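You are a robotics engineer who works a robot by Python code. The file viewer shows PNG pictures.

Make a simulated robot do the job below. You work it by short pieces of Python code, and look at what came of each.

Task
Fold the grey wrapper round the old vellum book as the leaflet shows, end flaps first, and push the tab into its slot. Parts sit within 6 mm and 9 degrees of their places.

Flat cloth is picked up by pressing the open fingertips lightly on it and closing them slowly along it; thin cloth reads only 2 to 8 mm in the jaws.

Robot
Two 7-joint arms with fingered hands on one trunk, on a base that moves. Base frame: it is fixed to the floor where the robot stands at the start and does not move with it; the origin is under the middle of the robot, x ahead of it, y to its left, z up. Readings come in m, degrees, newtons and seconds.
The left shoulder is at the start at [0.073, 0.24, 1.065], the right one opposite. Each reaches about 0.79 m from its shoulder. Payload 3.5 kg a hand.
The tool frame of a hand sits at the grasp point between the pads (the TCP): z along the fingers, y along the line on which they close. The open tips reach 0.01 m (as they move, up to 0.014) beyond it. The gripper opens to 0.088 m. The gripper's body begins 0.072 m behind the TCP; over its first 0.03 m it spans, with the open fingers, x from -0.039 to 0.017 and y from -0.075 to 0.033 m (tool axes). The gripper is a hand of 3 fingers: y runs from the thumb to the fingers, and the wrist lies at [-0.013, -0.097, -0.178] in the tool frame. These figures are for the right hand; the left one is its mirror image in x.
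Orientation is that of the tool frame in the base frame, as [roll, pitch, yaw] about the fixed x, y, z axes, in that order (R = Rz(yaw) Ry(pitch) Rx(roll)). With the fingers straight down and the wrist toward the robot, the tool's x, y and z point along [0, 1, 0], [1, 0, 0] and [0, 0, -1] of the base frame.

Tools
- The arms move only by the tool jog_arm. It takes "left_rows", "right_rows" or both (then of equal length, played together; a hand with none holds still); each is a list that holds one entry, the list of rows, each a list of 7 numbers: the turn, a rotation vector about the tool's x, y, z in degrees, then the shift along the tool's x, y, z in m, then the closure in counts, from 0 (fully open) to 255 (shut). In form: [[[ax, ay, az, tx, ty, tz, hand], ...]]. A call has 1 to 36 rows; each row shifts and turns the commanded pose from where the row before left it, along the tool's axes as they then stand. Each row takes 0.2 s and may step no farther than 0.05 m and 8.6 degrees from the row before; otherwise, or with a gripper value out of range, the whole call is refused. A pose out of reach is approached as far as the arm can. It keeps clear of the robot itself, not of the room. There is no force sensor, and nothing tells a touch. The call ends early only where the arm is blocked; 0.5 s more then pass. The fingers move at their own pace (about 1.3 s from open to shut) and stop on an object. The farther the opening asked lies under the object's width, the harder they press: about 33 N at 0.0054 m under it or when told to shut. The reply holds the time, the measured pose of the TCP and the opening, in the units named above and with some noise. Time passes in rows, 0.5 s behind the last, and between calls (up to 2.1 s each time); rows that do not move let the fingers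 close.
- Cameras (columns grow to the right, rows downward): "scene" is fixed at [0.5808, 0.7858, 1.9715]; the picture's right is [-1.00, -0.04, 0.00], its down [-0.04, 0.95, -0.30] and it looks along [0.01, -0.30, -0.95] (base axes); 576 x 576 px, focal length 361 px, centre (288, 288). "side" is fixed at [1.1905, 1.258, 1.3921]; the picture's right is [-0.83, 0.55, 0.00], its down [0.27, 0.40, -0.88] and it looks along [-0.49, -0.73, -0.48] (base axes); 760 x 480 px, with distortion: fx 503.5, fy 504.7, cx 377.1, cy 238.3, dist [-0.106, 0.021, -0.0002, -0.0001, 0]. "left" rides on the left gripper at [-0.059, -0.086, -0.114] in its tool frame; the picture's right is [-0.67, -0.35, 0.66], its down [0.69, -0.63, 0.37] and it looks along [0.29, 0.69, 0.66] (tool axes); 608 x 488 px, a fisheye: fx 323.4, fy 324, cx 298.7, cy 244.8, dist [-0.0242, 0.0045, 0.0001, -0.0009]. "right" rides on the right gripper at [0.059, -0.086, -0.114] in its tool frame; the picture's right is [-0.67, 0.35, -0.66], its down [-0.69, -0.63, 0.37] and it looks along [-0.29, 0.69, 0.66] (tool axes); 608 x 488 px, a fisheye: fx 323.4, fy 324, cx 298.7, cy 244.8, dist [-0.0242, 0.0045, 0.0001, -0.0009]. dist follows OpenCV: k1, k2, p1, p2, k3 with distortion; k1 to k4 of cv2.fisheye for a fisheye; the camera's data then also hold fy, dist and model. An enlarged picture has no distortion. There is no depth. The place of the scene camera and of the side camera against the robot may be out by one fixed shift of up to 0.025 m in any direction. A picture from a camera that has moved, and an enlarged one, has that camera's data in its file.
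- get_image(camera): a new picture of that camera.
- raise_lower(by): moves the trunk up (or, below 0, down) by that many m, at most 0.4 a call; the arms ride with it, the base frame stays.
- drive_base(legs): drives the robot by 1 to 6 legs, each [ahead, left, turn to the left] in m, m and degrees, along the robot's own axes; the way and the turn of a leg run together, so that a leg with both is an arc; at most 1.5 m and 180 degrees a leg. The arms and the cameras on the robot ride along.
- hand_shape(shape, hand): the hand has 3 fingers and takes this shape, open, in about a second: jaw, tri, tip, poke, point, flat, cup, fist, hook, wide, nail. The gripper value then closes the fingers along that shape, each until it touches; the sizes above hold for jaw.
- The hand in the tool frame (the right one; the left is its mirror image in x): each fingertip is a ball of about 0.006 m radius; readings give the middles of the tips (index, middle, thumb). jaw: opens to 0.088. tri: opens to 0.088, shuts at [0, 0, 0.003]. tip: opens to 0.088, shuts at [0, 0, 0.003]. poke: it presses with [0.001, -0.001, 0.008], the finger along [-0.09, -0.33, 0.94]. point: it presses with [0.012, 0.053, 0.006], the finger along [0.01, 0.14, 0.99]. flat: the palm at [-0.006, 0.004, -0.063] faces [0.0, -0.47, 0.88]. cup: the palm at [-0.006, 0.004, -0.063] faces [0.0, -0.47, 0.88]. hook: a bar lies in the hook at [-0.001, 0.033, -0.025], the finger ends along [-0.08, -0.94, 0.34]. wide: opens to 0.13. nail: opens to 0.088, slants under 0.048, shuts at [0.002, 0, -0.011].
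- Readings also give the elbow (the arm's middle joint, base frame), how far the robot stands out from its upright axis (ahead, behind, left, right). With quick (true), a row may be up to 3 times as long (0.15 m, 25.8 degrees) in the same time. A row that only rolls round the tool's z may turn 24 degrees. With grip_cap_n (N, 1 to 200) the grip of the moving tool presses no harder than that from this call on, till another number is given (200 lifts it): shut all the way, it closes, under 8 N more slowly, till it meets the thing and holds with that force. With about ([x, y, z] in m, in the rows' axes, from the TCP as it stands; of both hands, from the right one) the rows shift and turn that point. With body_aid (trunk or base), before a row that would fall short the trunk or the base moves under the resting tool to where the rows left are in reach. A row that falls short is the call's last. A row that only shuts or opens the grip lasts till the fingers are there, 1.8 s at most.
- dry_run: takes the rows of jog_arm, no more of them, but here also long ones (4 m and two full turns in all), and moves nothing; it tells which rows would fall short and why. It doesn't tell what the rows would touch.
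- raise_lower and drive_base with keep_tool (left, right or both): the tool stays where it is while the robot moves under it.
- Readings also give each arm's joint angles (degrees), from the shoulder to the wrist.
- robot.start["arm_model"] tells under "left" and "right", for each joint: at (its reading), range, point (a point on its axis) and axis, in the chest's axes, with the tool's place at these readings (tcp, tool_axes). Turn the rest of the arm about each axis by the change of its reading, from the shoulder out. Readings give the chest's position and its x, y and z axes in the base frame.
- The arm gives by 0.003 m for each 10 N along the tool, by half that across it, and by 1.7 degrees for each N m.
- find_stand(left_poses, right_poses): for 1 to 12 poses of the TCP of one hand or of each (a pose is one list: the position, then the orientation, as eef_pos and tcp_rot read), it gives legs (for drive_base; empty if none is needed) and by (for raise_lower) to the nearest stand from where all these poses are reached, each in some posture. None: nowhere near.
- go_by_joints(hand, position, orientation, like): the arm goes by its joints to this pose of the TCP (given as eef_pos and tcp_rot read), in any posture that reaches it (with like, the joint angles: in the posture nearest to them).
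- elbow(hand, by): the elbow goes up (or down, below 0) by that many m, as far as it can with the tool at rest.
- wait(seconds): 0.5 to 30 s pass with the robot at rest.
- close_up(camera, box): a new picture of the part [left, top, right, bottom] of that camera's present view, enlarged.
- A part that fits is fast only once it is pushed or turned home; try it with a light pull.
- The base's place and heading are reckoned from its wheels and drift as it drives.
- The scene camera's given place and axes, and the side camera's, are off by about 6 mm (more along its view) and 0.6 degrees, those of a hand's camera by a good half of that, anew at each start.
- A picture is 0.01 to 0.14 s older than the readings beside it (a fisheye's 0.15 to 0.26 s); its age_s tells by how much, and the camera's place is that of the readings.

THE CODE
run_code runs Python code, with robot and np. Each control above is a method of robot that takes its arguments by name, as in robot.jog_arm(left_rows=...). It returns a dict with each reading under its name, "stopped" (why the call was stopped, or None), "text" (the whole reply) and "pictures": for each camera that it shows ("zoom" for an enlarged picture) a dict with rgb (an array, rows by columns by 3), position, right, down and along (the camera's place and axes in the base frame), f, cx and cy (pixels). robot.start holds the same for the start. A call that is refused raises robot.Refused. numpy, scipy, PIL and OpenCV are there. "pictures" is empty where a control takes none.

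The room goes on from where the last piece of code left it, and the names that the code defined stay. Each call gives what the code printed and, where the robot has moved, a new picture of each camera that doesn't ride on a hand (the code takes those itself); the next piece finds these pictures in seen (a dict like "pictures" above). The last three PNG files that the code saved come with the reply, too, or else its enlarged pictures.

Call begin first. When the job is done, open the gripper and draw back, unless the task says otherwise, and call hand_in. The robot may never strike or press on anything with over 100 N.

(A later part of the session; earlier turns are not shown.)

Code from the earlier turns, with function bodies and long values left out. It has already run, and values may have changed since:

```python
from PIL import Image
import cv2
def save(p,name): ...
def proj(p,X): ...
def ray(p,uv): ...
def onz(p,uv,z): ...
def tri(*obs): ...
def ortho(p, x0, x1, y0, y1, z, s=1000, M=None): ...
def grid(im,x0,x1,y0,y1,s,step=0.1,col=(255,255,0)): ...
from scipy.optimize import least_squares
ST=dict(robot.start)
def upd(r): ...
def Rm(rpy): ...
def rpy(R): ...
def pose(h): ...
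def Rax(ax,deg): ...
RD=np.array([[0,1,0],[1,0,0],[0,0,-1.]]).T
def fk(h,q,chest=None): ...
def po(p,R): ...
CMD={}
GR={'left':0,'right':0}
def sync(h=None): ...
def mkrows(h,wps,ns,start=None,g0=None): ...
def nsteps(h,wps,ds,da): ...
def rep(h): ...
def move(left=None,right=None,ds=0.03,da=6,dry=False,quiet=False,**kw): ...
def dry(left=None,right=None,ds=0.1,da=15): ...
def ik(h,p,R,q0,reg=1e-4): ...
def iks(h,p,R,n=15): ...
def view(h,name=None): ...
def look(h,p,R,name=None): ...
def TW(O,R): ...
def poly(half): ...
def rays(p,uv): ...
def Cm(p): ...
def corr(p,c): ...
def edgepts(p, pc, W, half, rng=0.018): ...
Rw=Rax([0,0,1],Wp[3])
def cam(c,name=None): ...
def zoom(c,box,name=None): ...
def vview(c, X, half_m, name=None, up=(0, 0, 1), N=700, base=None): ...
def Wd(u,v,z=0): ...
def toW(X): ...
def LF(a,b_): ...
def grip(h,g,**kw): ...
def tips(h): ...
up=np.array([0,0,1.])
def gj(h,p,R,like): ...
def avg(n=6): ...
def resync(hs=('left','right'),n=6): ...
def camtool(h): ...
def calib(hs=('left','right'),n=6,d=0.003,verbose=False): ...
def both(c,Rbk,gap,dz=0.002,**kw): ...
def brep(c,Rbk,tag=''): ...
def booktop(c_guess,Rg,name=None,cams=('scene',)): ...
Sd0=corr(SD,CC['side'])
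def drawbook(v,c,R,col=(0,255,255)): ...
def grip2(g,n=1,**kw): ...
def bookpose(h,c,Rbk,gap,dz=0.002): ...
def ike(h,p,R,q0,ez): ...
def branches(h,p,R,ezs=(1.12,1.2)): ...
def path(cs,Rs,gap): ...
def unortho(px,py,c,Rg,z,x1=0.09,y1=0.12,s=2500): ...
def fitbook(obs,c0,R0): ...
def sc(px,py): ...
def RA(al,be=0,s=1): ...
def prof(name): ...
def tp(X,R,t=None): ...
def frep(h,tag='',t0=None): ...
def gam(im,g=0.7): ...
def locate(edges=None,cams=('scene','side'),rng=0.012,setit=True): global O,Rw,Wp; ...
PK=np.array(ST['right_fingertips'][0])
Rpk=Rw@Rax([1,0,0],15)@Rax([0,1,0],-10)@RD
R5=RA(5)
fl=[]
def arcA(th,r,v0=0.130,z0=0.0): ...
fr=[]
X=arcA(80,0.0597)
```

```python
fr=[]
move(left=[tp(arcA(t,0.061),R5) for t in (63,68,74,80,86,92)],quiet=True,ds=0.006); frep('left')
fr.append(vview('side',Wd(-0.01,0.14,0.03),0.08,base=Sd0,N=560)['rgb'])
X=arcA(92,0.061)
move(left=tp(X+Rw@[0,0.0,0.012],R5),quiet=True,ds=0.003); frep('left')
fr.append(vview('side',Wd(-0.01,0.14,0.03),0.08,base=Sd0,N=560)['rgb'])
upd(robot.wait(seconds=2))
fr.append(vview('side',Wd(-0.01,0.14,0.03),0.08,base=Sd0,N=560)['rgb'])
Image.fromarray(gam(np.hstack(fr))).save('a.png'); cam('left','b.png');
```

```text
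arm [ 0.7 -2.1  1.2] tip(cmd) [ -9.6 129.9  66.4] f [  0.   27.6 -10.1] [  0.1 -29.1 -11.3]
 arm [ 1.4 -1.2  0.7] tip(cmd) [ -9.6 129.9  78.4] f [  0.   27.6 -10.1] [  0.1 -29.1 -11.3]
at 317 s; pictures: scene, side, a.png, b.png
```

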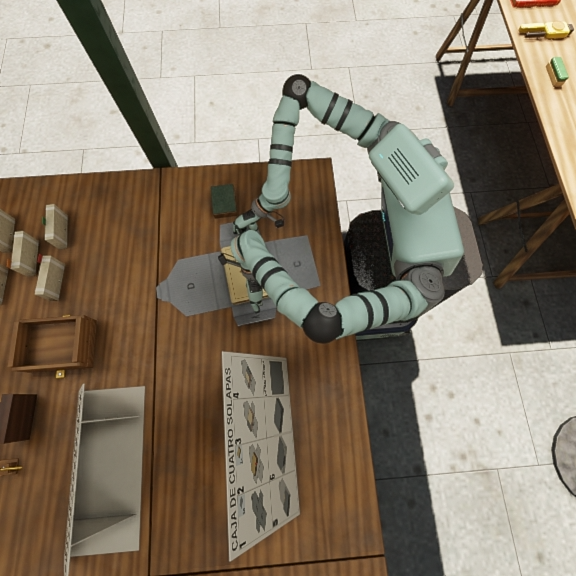

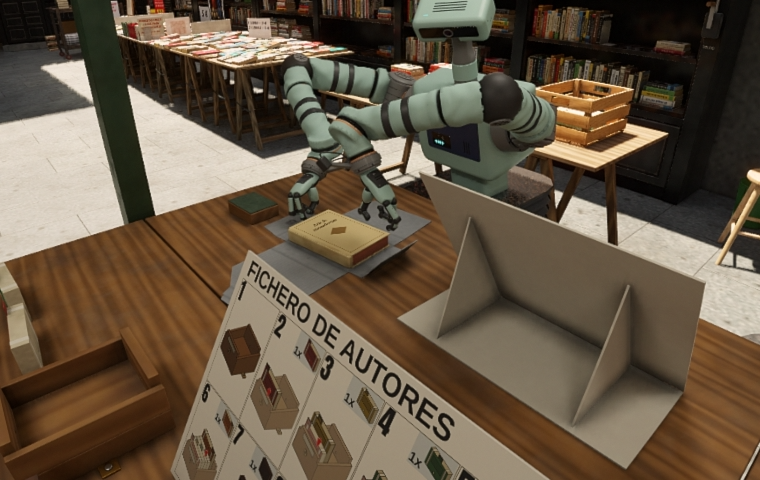

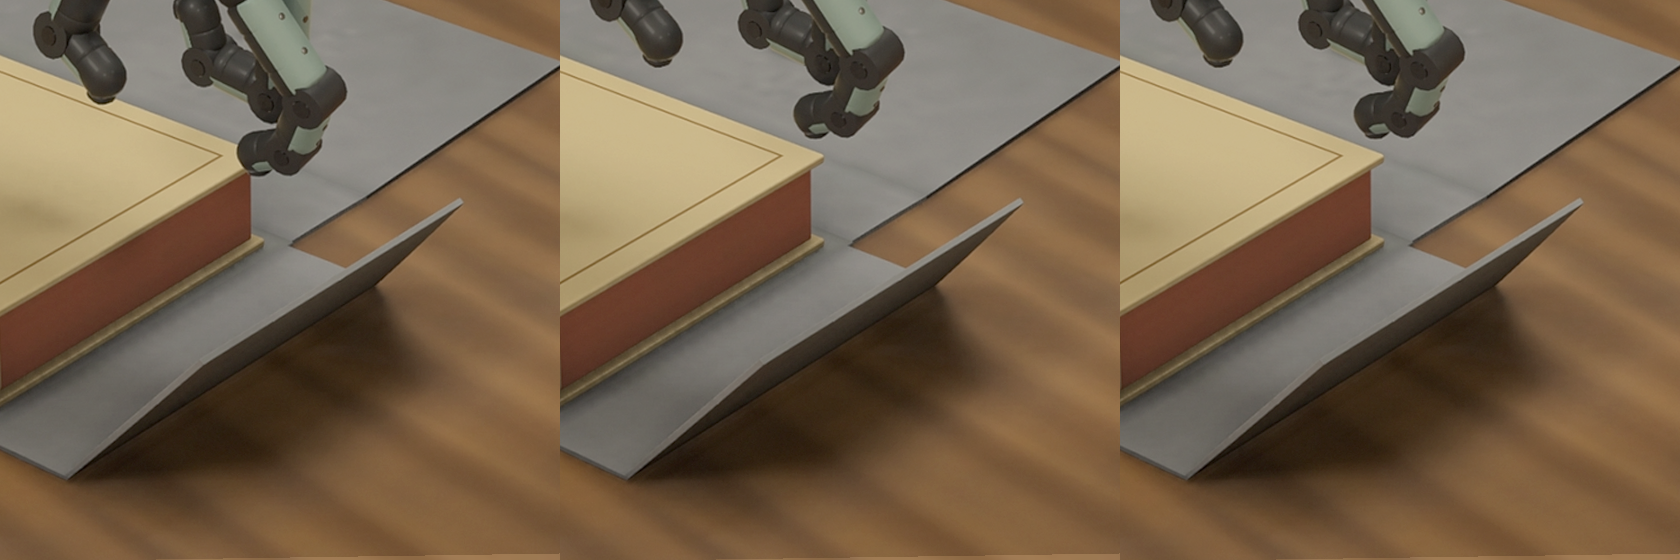

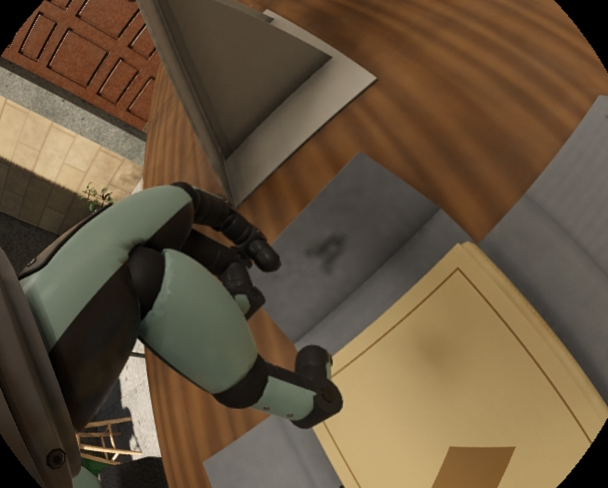

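```python
move(right=tp(Wd(-0.01,-0.125,0.012),Rpk,PK),ds=0.003,quiet=True)
move(right=tp(Wd(-0.04,-0.2,0.12),Rpk,PK),left=tp(Wd(-0.03,0.19,0.12),RA(26,25)))
upd(robot.hand_shape(shape='poke',hand='left')); GR['left']=0; upd(robot.wait(seconds=1)); print(ST['left_fingertips'])
PKL=np.array(ST['left_fingertips'][0])
flat=[0,1,7,8,9,15,16,17,18,19,20,21,22,23,24,25]
locate(flat)
Bt=Wd(0.004,0,0.016); booktop(Bt,Rw,'b.png',('scene','left'))
def chain(side,angs):
    # returns crease points (dist from centre along side dir, z)
    L={'A':(0.0985,0.0355,0.062),'B':(0.0985,0.0355,0.062),'C':(0.073,0.038,0.115),'D':(0.073,0.040,0.148,0.025,0.013)}[side]
    P=[np.array([L[0],-0.0008])]; a=0
    for l,t in zip(L[1:],angs): a+=t; P.append(P[-1]+l*np.array([np.cos(np.radians(a)),np.sin(np.radians(a))]))
    return np.array(P)
HW={'A':(0.070,0.070,0.058),'B':(0.070,0.070,0.058),'C':(0.0985,0.0985,0.093),'D':(0.0985,0.0985,0.040,0.030,0.018)}
def sideW(side,r,lat,z):
    return {'A':Wd(lat,r,z),'B':Wd(lat,-r,z),'C':Wd(-r,lat,z),'D':Wd(r,lat,z)}[side]
def corner(side,angs,k,sg): P=chain(side,angs); return sideW(side,P[k][0],sg*HW[side][k],P[k][1])
def fitang(side,obs,a0):
    def f(a):
        return np.concatenate([np.cross(corner(side,a,k,sg)-ray(p,uv)[0],ray(p,uv)[1]) for p,uv,k,sg in obs])*1000
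    s=least_squares(f,np.array(a0,float)); print(side,s.x.round(1),'res',np.abs(s.fun).max().round(1),chain(side,s.x).round(4).tolist()); return s.x
def drawch(v,side,angs,im=None):
    im=v['rgb'].copy() if im is None else im
    for k in range(len(angs)+1):
        for sg in(-1,1):
            u=proj(v,corner(side,angs,k,sg)); cv2.drawMarker(im,(int(round(u[0])),int(round(u[1]))),(0,255,255),cv2.MARKER_CROSS,9,1)
    return im
v1=vview('side',Wd(0,0.13,0.02),0.1,base=Sd0); Image.fromarray(drawch(v1,'A',(0,45))).save('a.png')
```

```text
left pos [0.6423 0.5491 0.9858] err mm [ 1.6 -0.   2.2] rot err [-0.  -0.3 -0.3] open 0.0441 q [115.2, 80.4, -87.0, 126.0, 115.7, -106.4, -155.8] elb [0.3839, 0.7489, 1.1916]
right pos [0.7236 0.1936 0.9848] err mm [-2.1 -2.1  1.5] rot err [ 0.1 -0.3  0.1] open 0.0001 q [129.4, 77.3, -111.1, 123.6, -133.0, 47.2, -100.2] elb [0.4928, -0.134, 1.2272]
[[-0.0019, -0.0005, 0.0021], [0.0079, -0.0024, -0.0393], [-0.0051, -0.0031, -0.0338]]
wrapper [ 0.7143  0.398   0.8617 15.1786] shift [ 1.7 -4.6  0. ] 0.25 n 238 med 0.16
at 323 s; pictures: scene, side, b.png, a.png
```

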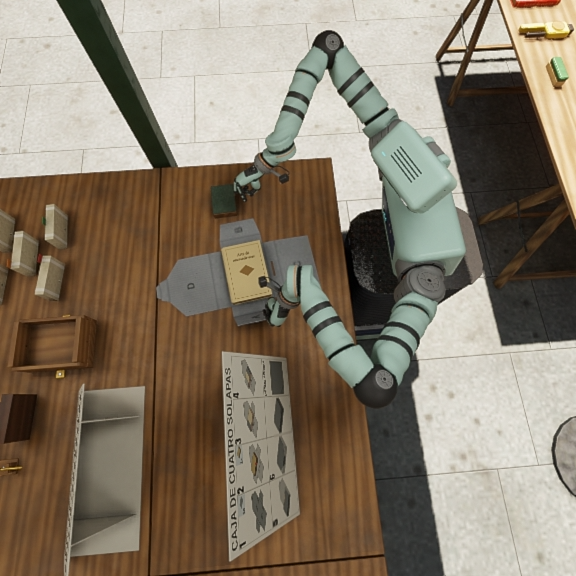

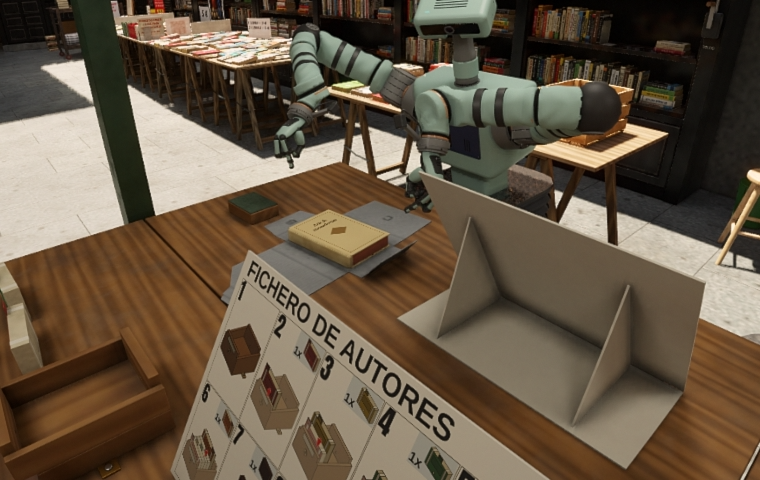

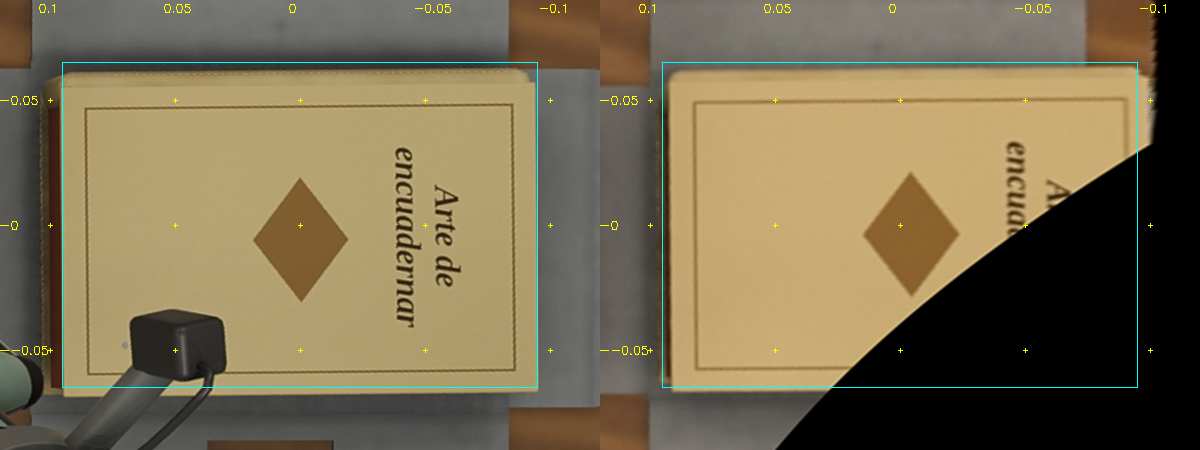

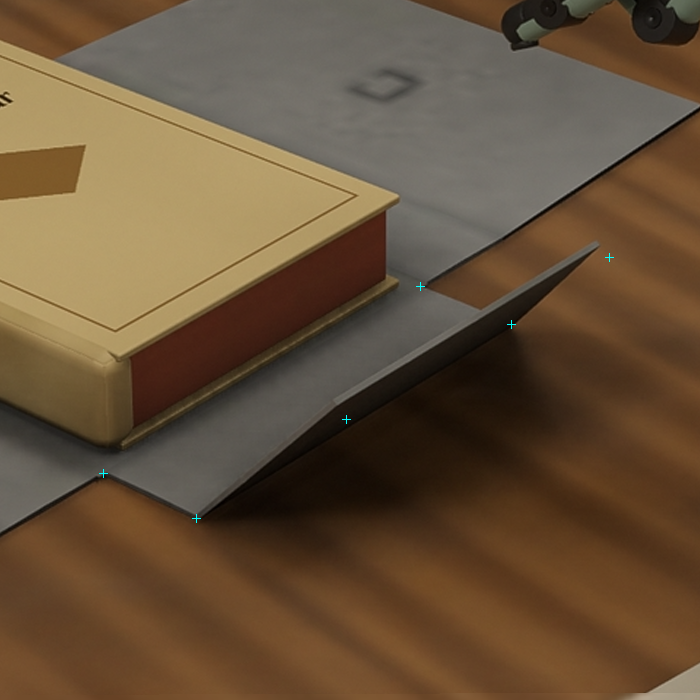

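```python
def fc(side,angs,s,lat,off=0.0068,k=1):
    P=chain(side,angs); a=np.radians(sum(angs[:k+1])); c=P[k]+s*np.array([np.cos(a),np.sin(a)])+off*np.array([np.sin(a),-np.cos(a)])
    return sideW(side,c[0],lat,c[1])
RP=RA(26,25)
X0=fc('A',(0,50),0.046,0.0,0.016); print(toW(X0))
move(left=[tp(Wd(0,0.205,0.08),RP,PKL),tp(Wd(0,0.200,0.04),RP,PKL),tp(X0,RP,PKL)],ds=0.015)
fr=[]
def snap(X=None,h=0.09): fr.append(vview('side',Wd(0,0.12,0.03) if X is None else X,h,base=Sd0,N=560)['rgb'])
snap()
seq=[((0,50),0.046),((4,58),0.046),((12,63),0.045),((24,65),0.044),((36,66),0.043),((48,66),0.042)]
move(left=[tp(fc('A',a,s,0.0),RP,PKL) for a,s in seq],ds=0.005); snap()
seq=[((58,67),0.041),((68,67),0.040),((78,68),0.039),((86,70),0.038)]
move(left=[tp(fc('A',a,s,0.0),RP,PKL) for a,s in seq],ds=0.005); snap()
Image.fromarray(gam(np.hstack(fr))).save('a.png'); cam('left','b.png');
```

```text
[0.         0.17582494 0.02415344]
left pos [0.6654 0.5676 0.887 ] err mm [-0.2 -0.8  0.5] rot err [ 0.  -0.1  0. ] open 0.0001 q [99.8, 76.2, -88.7, 122.3, 96.2, -96.0, -157.7] elb [0.4041, 0.7531, 1.1419]
left pos [0.683  0.5068 0.9308] err mm [0.6 0.6 1.7] rot err [ 0.  -0.1  0. ] open 0.0001 q [108.8, 66.8, -88.1, 118.0, 107.5, -103.8, -150.7] elb [0.4457, 0.7145, 1.1645]
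left pos [0.694  0.4642 0.9197] err mm [ 0.5 -1.2  1.1] rot err [ 0.  -0.1  0. ] open 0.0001 q [109.2, 57.9, -89.8, 113.4, 107.0, -103.8, -146.3] elb [0.4722, 0.6805, 1.1655]
at 333 s; pictures: scene, side, a.png, b.png
```

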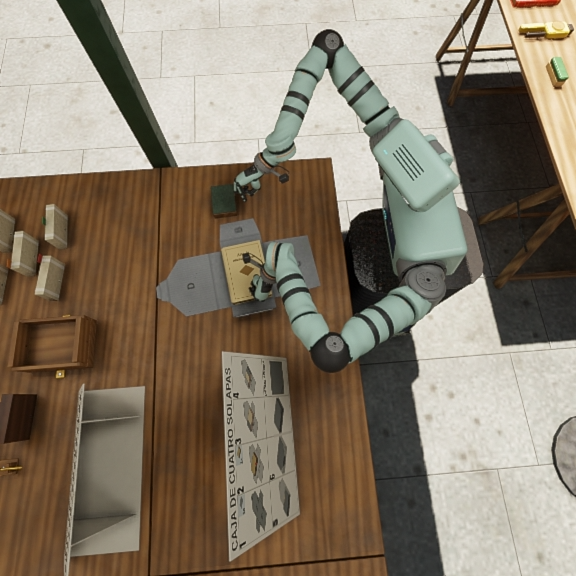

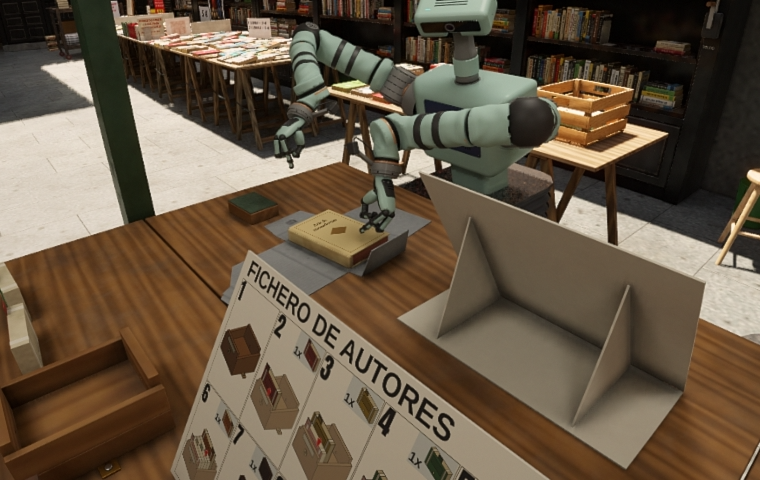

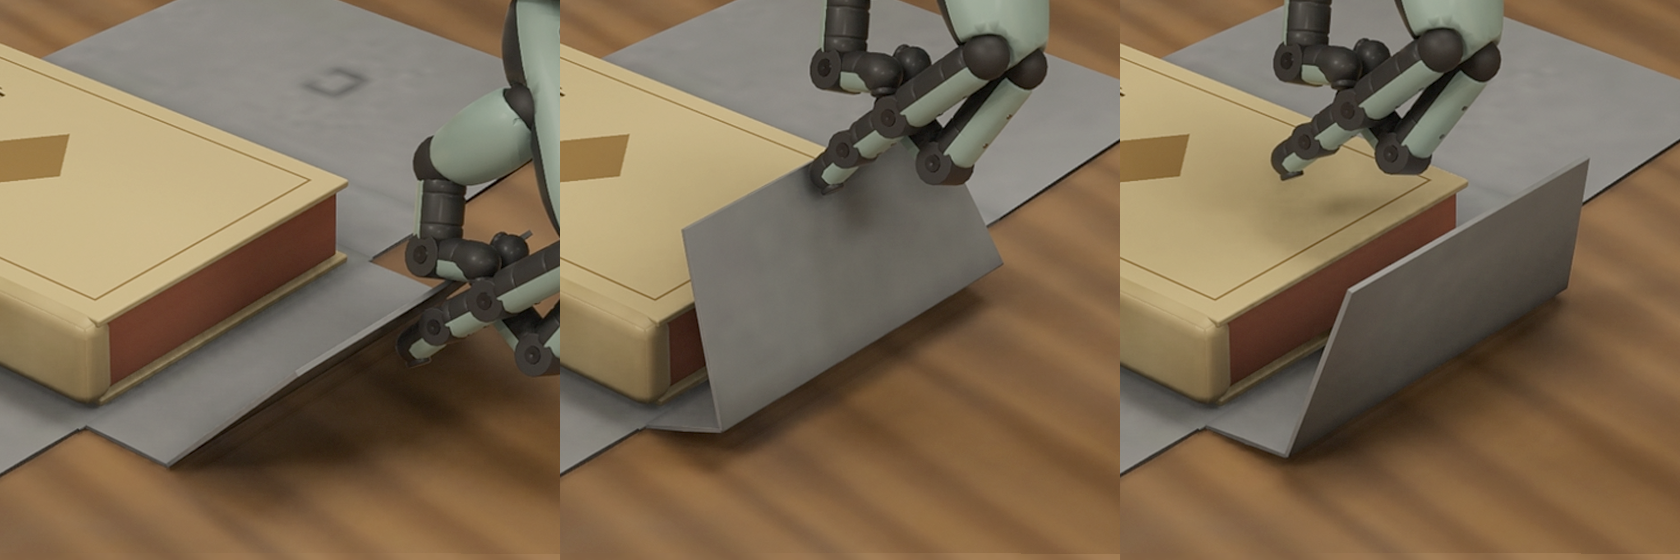

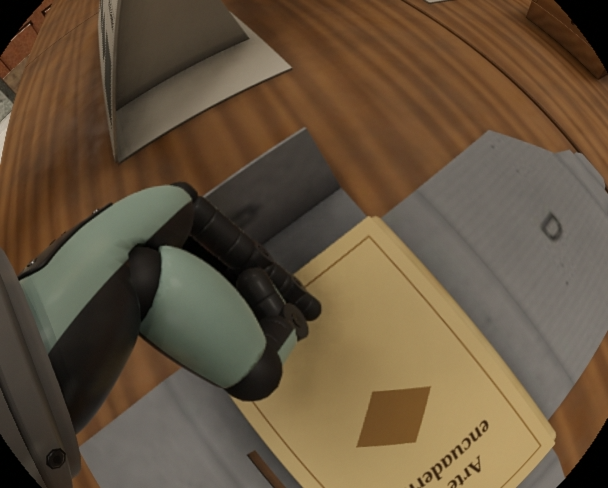

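```python
v1=vview('side',Wd(0,0.12,0.03),0.09,base=Sd0,N=560)
fitang('A',[(v1,(162,431),1,1),(v1,(443,264),1,-1),(v1,(123,231),2,1)],(20,90))
aA=fitang('A',[(v1,(168,457),1,1),(v1,(448,289),1,-1),(v1,(229,292),2,1),(v1,(468,158),2,-1)],(5,70))
RP=RA(18,25)
move(left=[tp(Wd(0,0.07,0.095),RP,PKL),tp(Wd(0,0.175,0.095),RP,PKL),tp(Wd(0,0.172,0.03),RP,PKL),tp(Wd(0,0.156,0.017),RP,PKL)],ds=0.015)
fr=[]; snap()
move(left=[tp(Wd(0,v,z),RP,PKL) for v,z in((0.146,0.017),(0.140,0.018),(0.136,0.019))],ds=0.003); snap()
move(left=[tp(Wd(0,v,z),RP,PKL) for v,z in((0.132,0.020),(0.128,0.021))],ds=0.003); snap()
Image.fromarray(gam(np.hstack(fr))).save('a.png'); cam('left','b.png');
```

```text
A [19.1 95.1] res 0.4 [[0.0985, -0.0008], [0.1321, 0.0108], [0.1066, 0.0673]]
A [ 4.4 70.5] res 0.6 [[0.0985, -0.0008], [0.1339, 0.002], [0.15, 0.0618]]
left pos [0.6711 0.5486 0.8835] err mm [ 0.3 -0.4  4. ] rot err [-0.4 -0.2 -0.3] open 0.0001 q [105.8, 68.3, -93.0, 119.9, 103.2, -107.3, -146.7] elb [0.4401, 0.7246, 1.1477]
left pos [0.6768 0.5287 0.8826] err mm [ 0.8 -1.   1.1] rot err [-0.4 -0.2 -0.3] open 0.0001 q [106.8, 64.4, -93.3, 117.9, 104.5, -108.2, -144.6] elb [0.4592, 0.709, 1.1478]
left pos [0.6781 0.5238 0.8841] err mm [0.  1.8 0.6] rot err [-0.4 -0.2 -0.3] open 0.0001 q [107.5, 63.2, -93.3, 117.3, 105.6, -108.7, -143.9] elb [0.4599, 0.7074, 1.1481]
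at 340 s; pictures: scene, side, a.png, b.png
```

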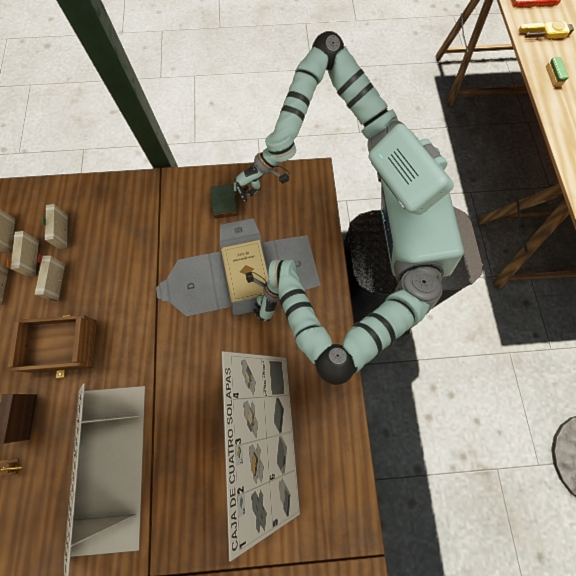

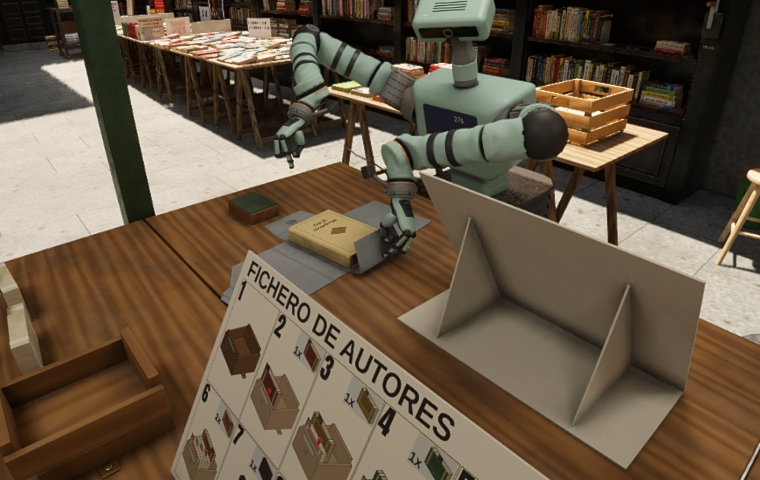

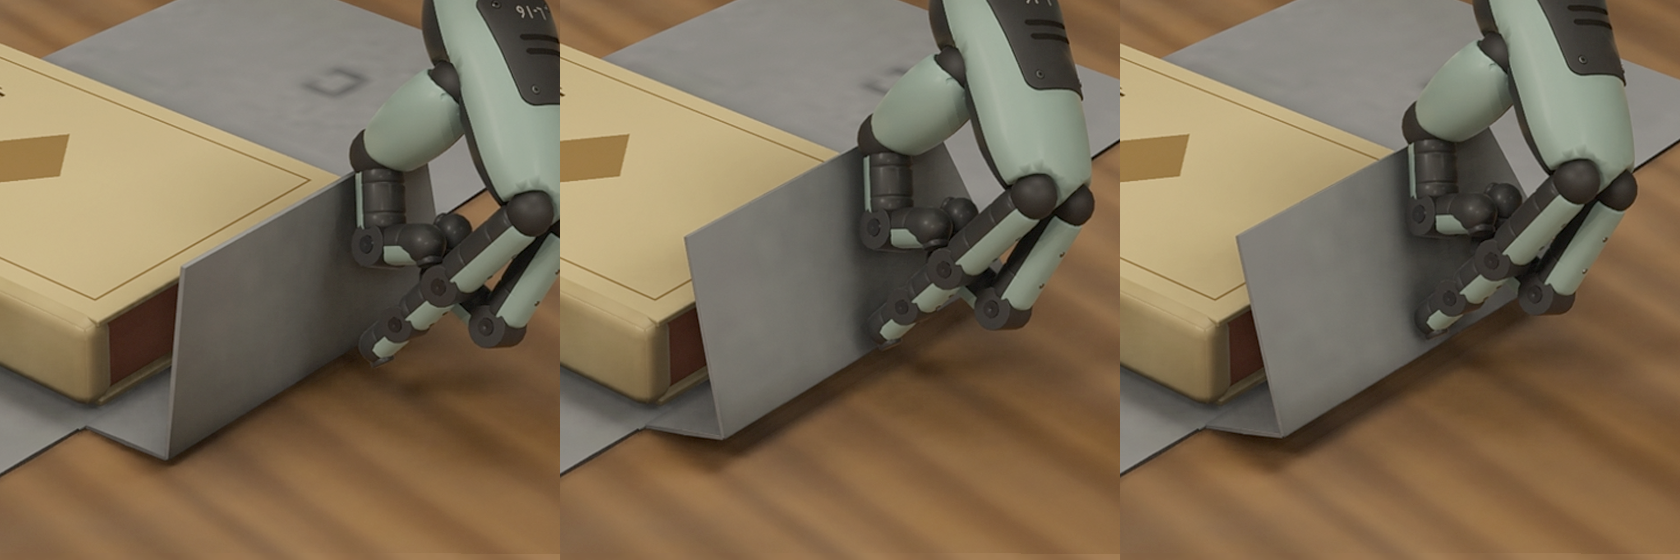

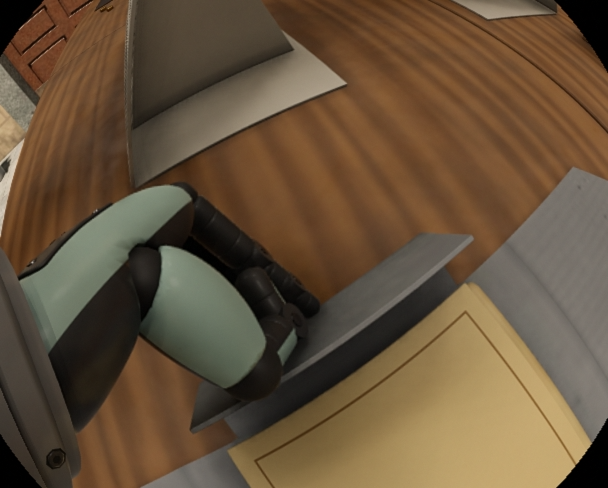

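```python
print(ST['left_fingertips'])
move(left=[tp(Wd(0,0.175,0.025),RP,PKL),tp(Wd(-0.02,0.185,0.12),RP,PKL)],ds=0.012)
upd(robot.hand_shape(shape='point',hand='left')); upd(robot.wait(seconds=1)); print(ST['left_fingertips'])
PTL=np.array(ST['left_fingertips'][0])
RP=RA(55,25)
for X in (Wd(0,0.16,0.01),Wd(0,0.06,0.05)): branches('left',*tp(X,RP,PTL))
move(left=tp(Wd(0,0.18,0.09),RP,PTL))
locate(flat)
v1=vview('side',Wd(0,0.12,0.03),0.09,base=Sd0,N=560); Image.fromarray(gam(drawch(v1,'A',(4,71)))).save('a.png')
vview('side',Wd(0,0.18,0.1),0.22,'b.png',base=Sd0);
```

```text
[[-0.0008, 0.0021, 0.0028], [0.0079, -0.0024, -0.0393], [-0.005, -0.0021, -0.0352]]
left pos [0.6416 0.5715 0.9816] err mm [-2.3 -0.3 -0.9] rot err [-0.4 -0.2 -0.3] open 0.0001 q [119.5, 79.4, -91.3, 124.7, 120.0, -115.0, -150.9] elb [0.3908, 0.7458, 1.1958]
[[-0.0123, 0.0523, -0.0004], [0.0071, -0.0044, -0.0487], [-0.0149, 0.026, -0.0227]]
   [86, 87, -75, 128, 91, -62, 179] e0 m-7 el[0.35, 0.79, 1.12] | [86, 87, -75, 128, -122, 62, -35] e0 m16 el[0.35, 0.79, 1.12]
   [127, 84, -124, 127, 86, -42, 180] e0 m-8 el[0.36, 0.76, 1.2] | [127, 84, -124, 127, -116, 42, -22] e0 m17 el[0.36, 0.76, 1.2]
   [96, 70, -73, 123, 96, -77, -163] e0 m9 el[0.43, 0.74, 1.12] | [96, 70, -73, 123, -128, 77, -27] e0 m21 el[0.43, 0.74, 1.12]
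   [122, 70, -104, 123, 93, -57, -165] e0 m7 el[0.43, 0.71, 1.2] | [122, 70, -104, 123, -117, 57, -15] e0 m21 el[0.43, 0.71, 1.2]
left pos [0.6457 0.5357 0.9846] err mm [-1.3  0.8 -0.5] rot err [-0.1 -0.3  0. ] open 0.0001 q [51.9, 66.2, -9.7, 124.6, 114.9, -115.8, -172.4] elb [0.3637, 0.7722, 0.9941]
wrapper [ 0.7148  0.3963  0.8617 15.2216] shift [ 0.  -1.9  0. ] 0.04 n 242 med 0.16
at 348 s; pictures: scene, side, a.png, b.png
```

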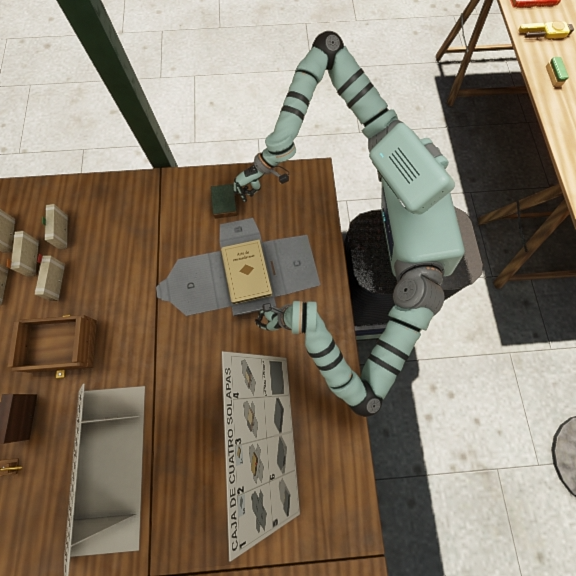

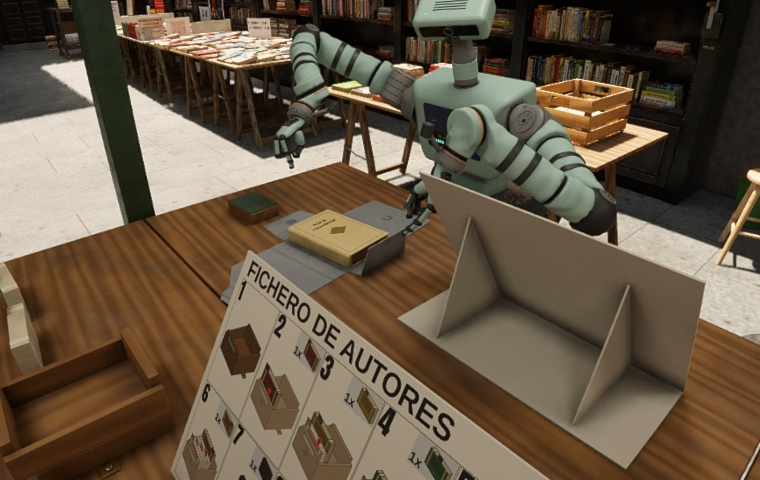

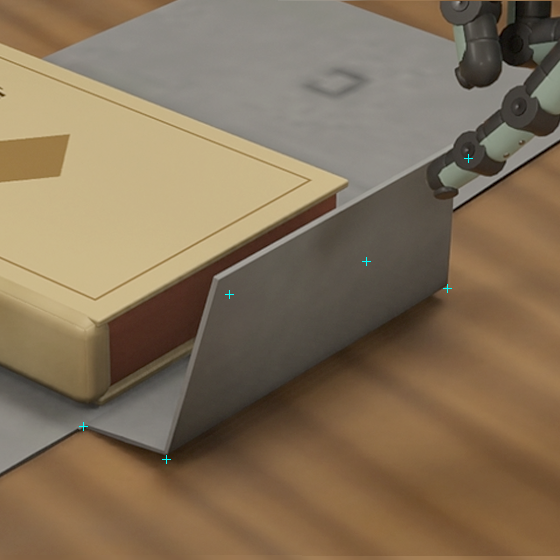

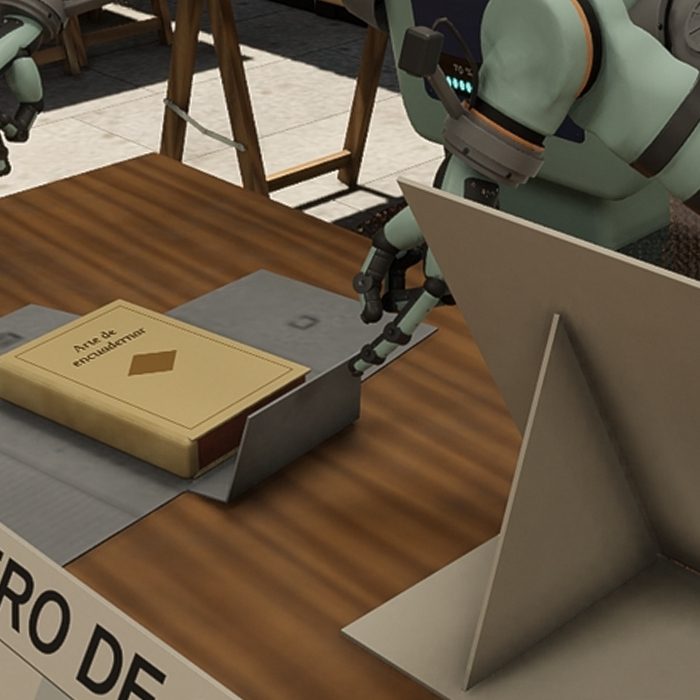

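```python
aA=fitang('A',[(v1,(166,453),1,1),(v1,(447,283),1,-1),(v1,(216,277),2,1)],(5,70))
RP=RA(38,25)
move(left=(Wd(-0.08,0.10,0.27),RP))
p=Wd(-0.08,0.10,0.27); q=ike('left',p,RP,[125,80,-90,125,-130,100,-60],1.23); print(q); gj('left',p,RP,q[0])
move(left=tp(Wd(0,0.175,0.10),RP,PTL))
move(left=tp(Wd(0,0.175,0.02),RP,PTL),ds=0.015)
calib(('left',),n=4)
print(toW(tips('left')).round(4))
vview('side',Wd(0,0.14,0.03),0.09,'a.png',base=Sd0);
```

```text
A [ 7.6 72.2] res 0.3 [[0.0985, -0.0008], [0.1337, 0.0039], [0.1446, 0.0649]]
left pos [0.6096 0.4728 1.1333] err mm [-1.8  1.   1.6] rot err [ 0.2 -0.3 -0.1] open 0.0001 q [112.4, 71.8, -49.8, 118.6, 151.4, -137.9, -135.9] elb [0.4157, 0.7263, 1.1938]
(array([ 125.58127037,   76.67619168,  -68.39171097,  118.53177316, -118.38903867,  120.40281507,  -51.80433895]), np.float64(2.6387264129022106e-13), np.float64(25.46822684242659), array([0.38846967, 0.72722384, 1.23      ]))
left pos [0.6108 0.4714 1.1314] err mm [-0.6 -0.4 -0.3] rot err [ 0.1  0.1 -0.1] open 0.0001 q [128.0, 76.8, -69.7, 118.6, -117.4, 120.6, -51.7] elb [0.3853, 0.7275, 1.2321]
left pos [0.6562 0.5198 0.9832] err mm [ 0.2  1.1 -2.2] rot err [ 0.1  0.1 -0.1] open 0.0001 q [104.6, 81.1, -73.5, 125.1, -126.9, 98.2, -42.7] elb [0.383, 0.7613, 1.162]
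left pos [0.6557 0.5179 0.9049] err mm [-0.3 -0.8 -0.5] rot err [ 0.1  0.1 -0.1] open 0.0001 q [94.8, 78.1, -77.0, 127.6, -136.4, 90.8, -33.8] elb [0.3968, 0.7639, 1.1233]
left mean [-0.17 -1.39  0.17  0.15  0.07 -0.2   0.44 -1.32  1.22  0.14  0.08 -0.25] sd [1.11 0.4  1.26 0.05 0.03 0.07 0.59 0.5  1.12 0.05 0.05 0.04]
[[ 0.0008  0.1732  0.0222]
 [-0.0485  0.1562  0.08  ]
 [-0.011   0.1661  0.0539]]
at 361 s; pictures: scene, side, a.png
```

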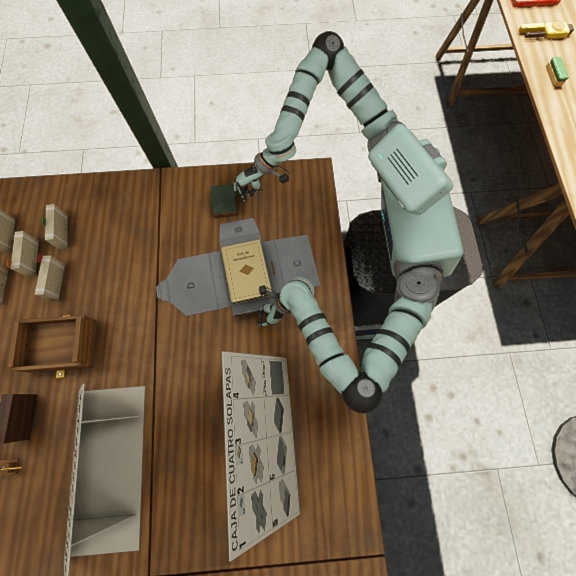

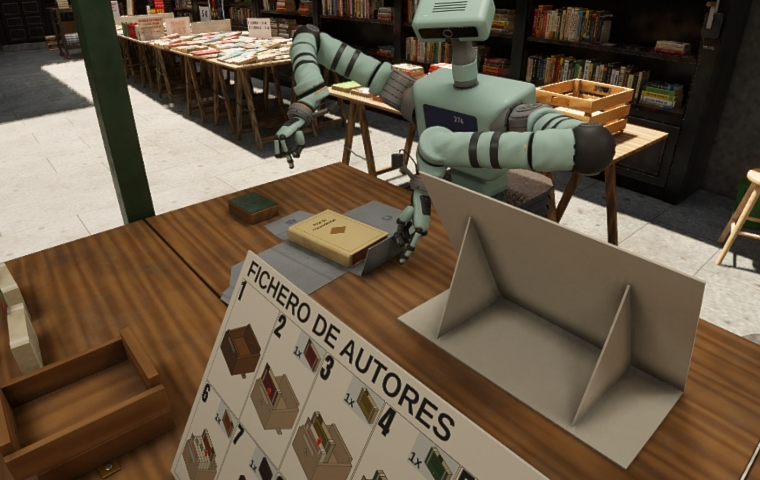

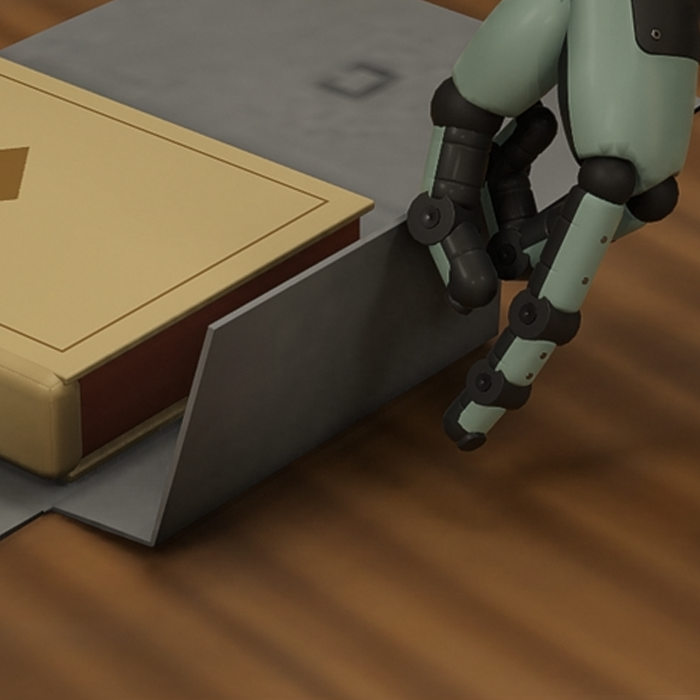

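```python
RP=RA(42,25)
move(left=tp(Wd(0,0.168,0.0068),RP,PTL),ds=0.005)
fr=[]
move(left=tp(Wd(0,0.141,0.0065),RP,PTL),ds=0.004,quiet=True); frep('left'); snap()
move(left=[tp(Wd(0,v,z),RP,PTL) for v,z in((0.135,0.0068),(0.1313,0.008),(0.1294,0.0126))],ds=0.002,quiet=True); frep('left'); snap()
move(left=[tp(fc('A',(w,0),0.032,0,k=0),RP,PTL) for w in (42,50)],ds=0.003,quiet=True); frep('left'); snap()
Image.fromarray(gam(np.hstack(fr))).save('a.png')
```

```text
left pos [0.6552 0.5156 0.8949] err mm [-0.9  1.8  0.2] rot err [-0.3  0.   0.4] open 0.0001 q [90.5, 79.6, -75.2, 128.0, -135.4, 84.2, -32.0] elb [0.3877, 0.7697, 1.1171]
 arm [ 1.2  1.2 -0.5] tip(cmd) [  0.  141.    6.5] f [-12.3  52.3  -0.4] [-14.3  26.3 -23.3]
 arm [0.8 1.9 2.1] tip(cmd) [ -0.9 131.6  10.1] f [-10.4  55.2  -0.5] [-14.4  25.7 -22.6]
 arm [-0.8  0.5  1. ] tip(cmd) [  0.2 124.3  19.3] f [-12.5  52.4  -0.3] [-13.4  25.2 -22.8]
at 367 s; pictures: scene, side, a.png
```

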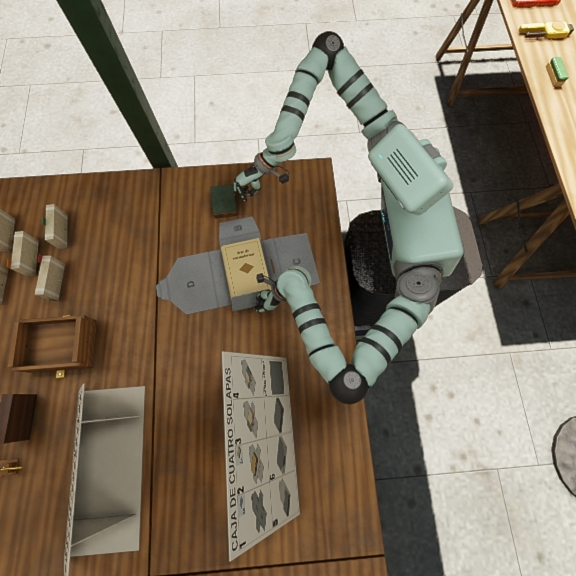

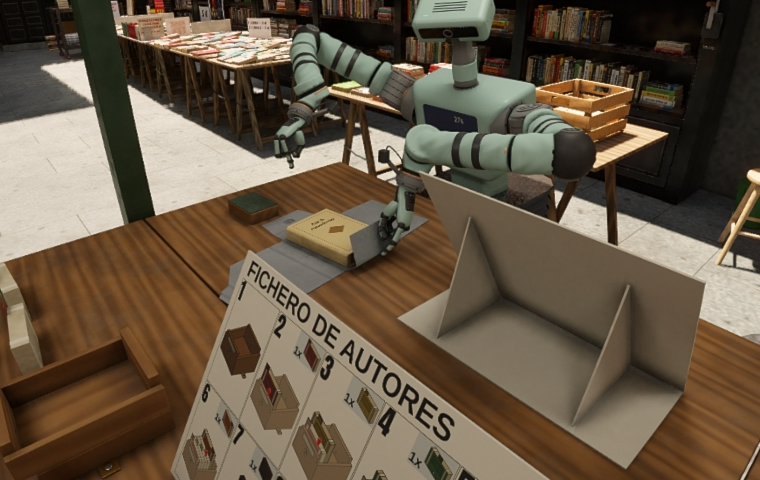

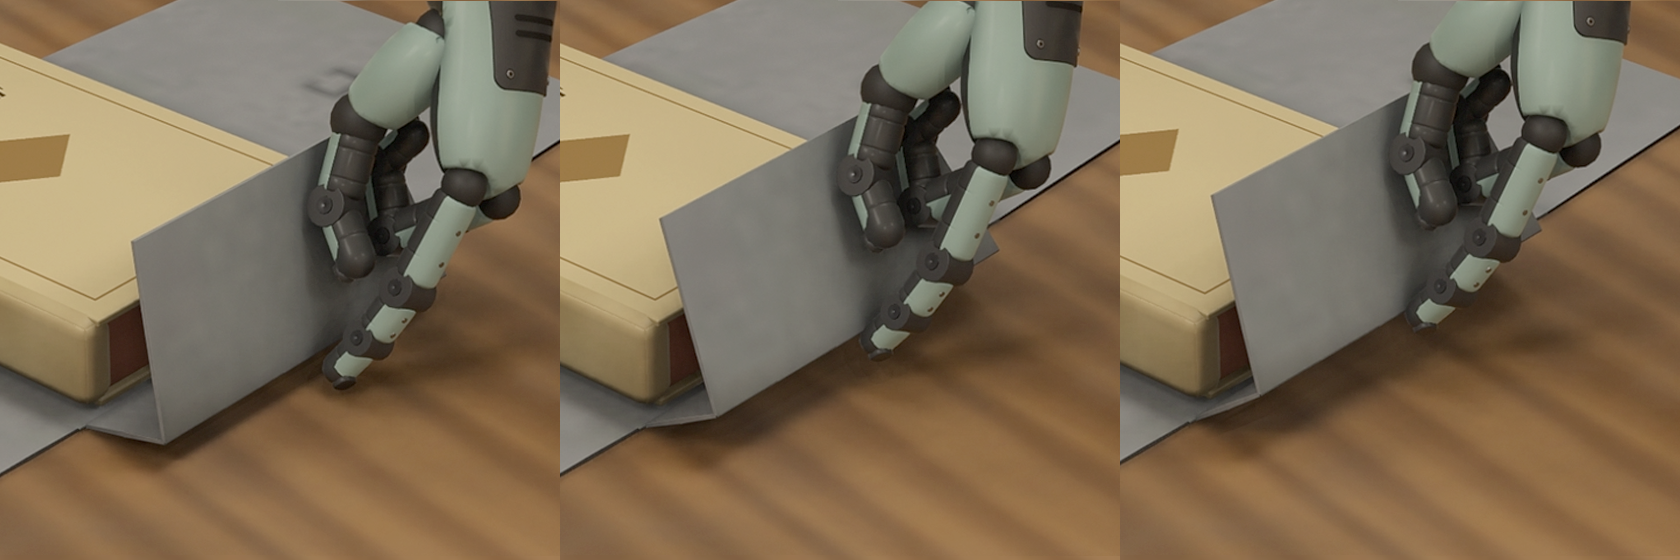

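```python
locate(flat)
Rpk=Rw@Rax([1,0,0],22)@Rax([0,1,0],-18)@RD
def pin(X,R=None,depth=0.004,h='right'):
    R=Rpk if R is None else R; t=PK if h=='right' else PKL
    move(**{h:[tp(X+up*0.05,R,t),tp(X+up*0.009,R,t)]},ds=0.015,quiet=True)
    move(**{h:tp(X+up*(0.006-depth),R,t)},ds=0.002,quiet=True); frep(h,'pin')
pin(Wd(0,-0.07,0.032),depth=0.0035)
fr=[]; snap()
def RPa(w): return RA(42+(w-45)/48*10,25)
move(left=[tp(fc('A',(w,0),0.031,0,k=0),RPa(w),PTL) for w in (48,56,64,72)],ds=0.003,quiet=True); frep('left'); snap()
move(left=[tp(fc('A',(w,0),0.029,0,k=0),RPa(w),PTL) for w in (79,86,92)],ds=0.003,quiet=True); frep('left'); snap()
Image.fromarray(gam(np.hstack(fr))).save('a.png'); locate(flat,setit=False)
```

```text
wrapper [ 0.716   0.3908  0.8617 15.5551] shift [-0.3 -5.6  0. ] 0.33 n 232 med 0.11
pin arm [ 1.  -2.3 29.3] tip(cmd) [  0.4 -71.   34.6] f [ 1.6 -0.5  1.9] [  4.9  -1.4 -33.9]
 arm [0.6 1.6 0.1] tip(cmd) [ -0.4 113.6  26.3] f [-11.8  51.7   0.3] [-13.9  25.2 -21.8]
 arm [1.2 1.3 1.2] tip(cmd) [  0.5 105.   26.4] f [-11.9  54.3   0.3] [-13.9  25.2 -21.8]
wrapper [ 0.721   0.3725  0.8617 15.7524] shift [ -0.1 -19.    0. ] 0.2 n 195 med 0.14
at 375 s; pictures: scene, side, a.png
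```

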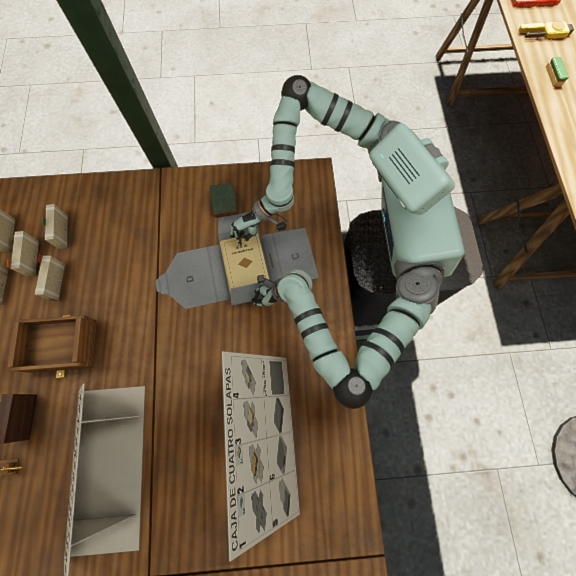

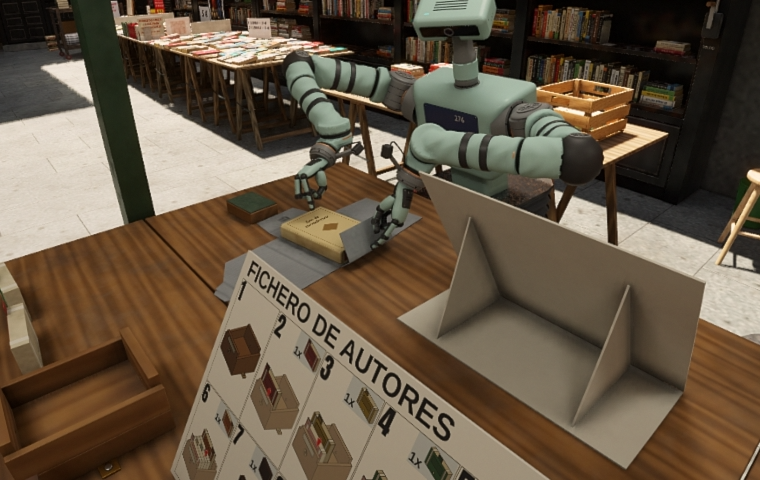

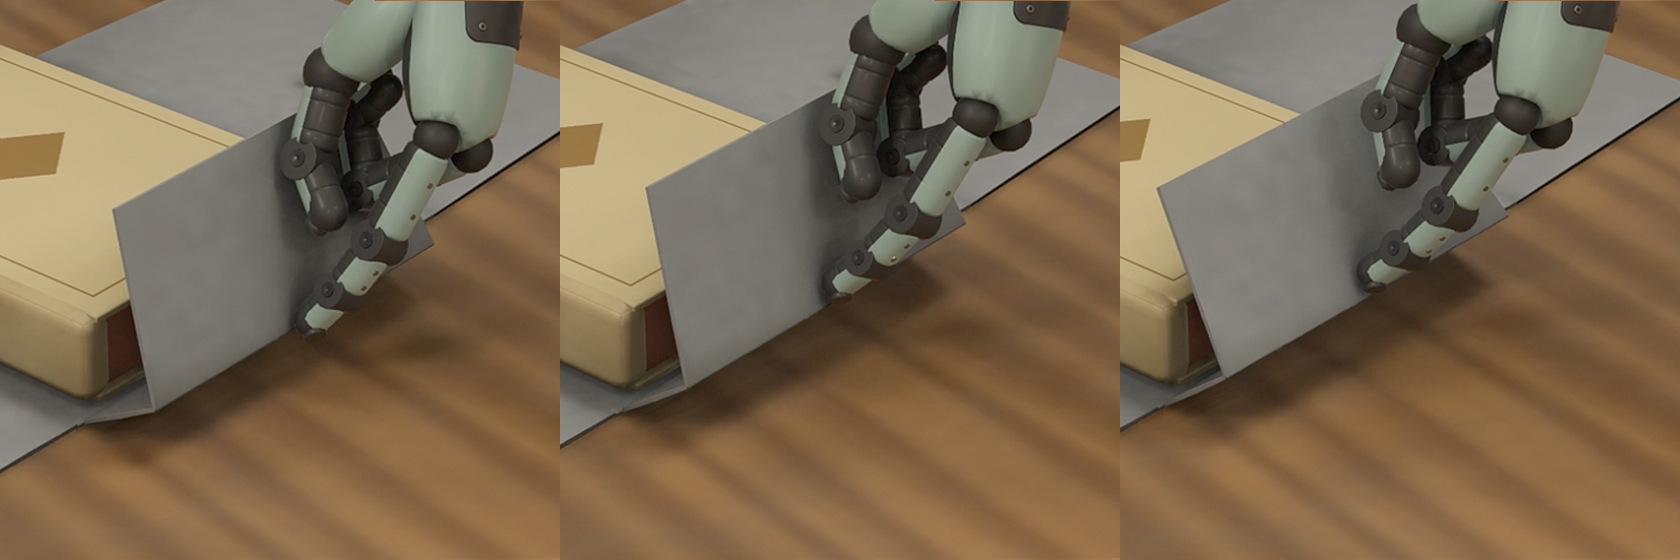

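```python
print(ST['text']); rep('right'); rep('left')
locate(flat)
vview('scene',Wd(0,-0.1,0),0.22,'a.png',up=Rw[:,0]); vview('side',Wd(0,-0.1,0.05),0.22,'b.png',base=Sd0);
dry(right=(CMD['right'][0]-up*0.01,None))
```

```text
t: 374.3
left_eef_pos: [0.6702, 0.4538, 0.9231]
left_tcp_rot: [-128.3, 25.1, -164.3]
left_opening: 0.0
left_shape: point
left_fingertips: [[-0.0119, 0.0543, 0.0003], [0.0081, -0.0059, -0.048], [-0.0139, 0.0252, -0.0218]]
left_joint angles: [90.0, 73.0, -69.8, 125.8, -132.4, 80.6, -29.0]
left_elbow: [0.4144, 0.7537, 1.1092]
right_eef_pos: [0.7367, 0.3195, 0.926]
right_tcp_rot: [162.3, -21.7, 105.3]
right_opening: 0.0001
right_shape: poke
right_fingertips: [[0.0016, -0.0005, 0.0019], [-0.008, -0.0029, -0.039], [0.0049, -0.0014, -0.0339]]
right_joint angles: [114.5, 54.5, -101.4, 116.3, -164.4, 59.5, -73.2]
right_elbow: [0.5708, -0.0446, 1.1703]
left joints allow a turn about the tool's z of: [30.0, -330.0]
trunk travel left (down, up): [-0.152, 0.302]
robot x, y, heading: [0.1634, 0.2666, 7.1]
stands out: [0.607, 0.261, 0.521, 0.424]
chest position: [0.2072, 0.272, 1.0714]
chest axes: [[0.9637, 0.1164, -0.2404], [-0.1202, 0.9927, -0.0012], [0.2385, 0.03, 0.9707]]
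right pos [0.7367 0.3195 0.926 ] err mm [ 0.8 -0.9 28.6] rot err [-0.4  0.2 -0.1] open 0.0001 q [114.5, 54.5, -101.4, 116.3, -164.4, 59.5, -73.2] elb [0.5708, -0.0446, 1.1703]
left pos [0.6702 0.4538 0.9231] err mm [0.8 1.6 1.2] rot err [ 0.1 -0.1  0.2] open 0.0 q [90.0, 73.0, -69.8, 125.8, -132.4, 80.6, -29.0] elb [0.4144, 0.7537, 1.1092]
wrapper [ 0.721   0.3725  0.8617 15.7532] shift [ -0.1 -18.9   0. ] 0.2 n 196 med 0.13
1 right hand would fall short: row 1 (row 1: joint 5 at its end (1 is at the shoulder); short by 0.01 m and 0.0 degrees; another posture of the arm reaches the last pose; with body_aid the robot looks for a place from which the rows are in reach)
right fingertips at the last pose, as now bent (base frame): [[0.738, 0.321, 0.915], [0.729, 0.294, 0.946], [0.728, 0.308, 0.947]]
at 375 s; pictures: scene, side, a.png, b.png
```

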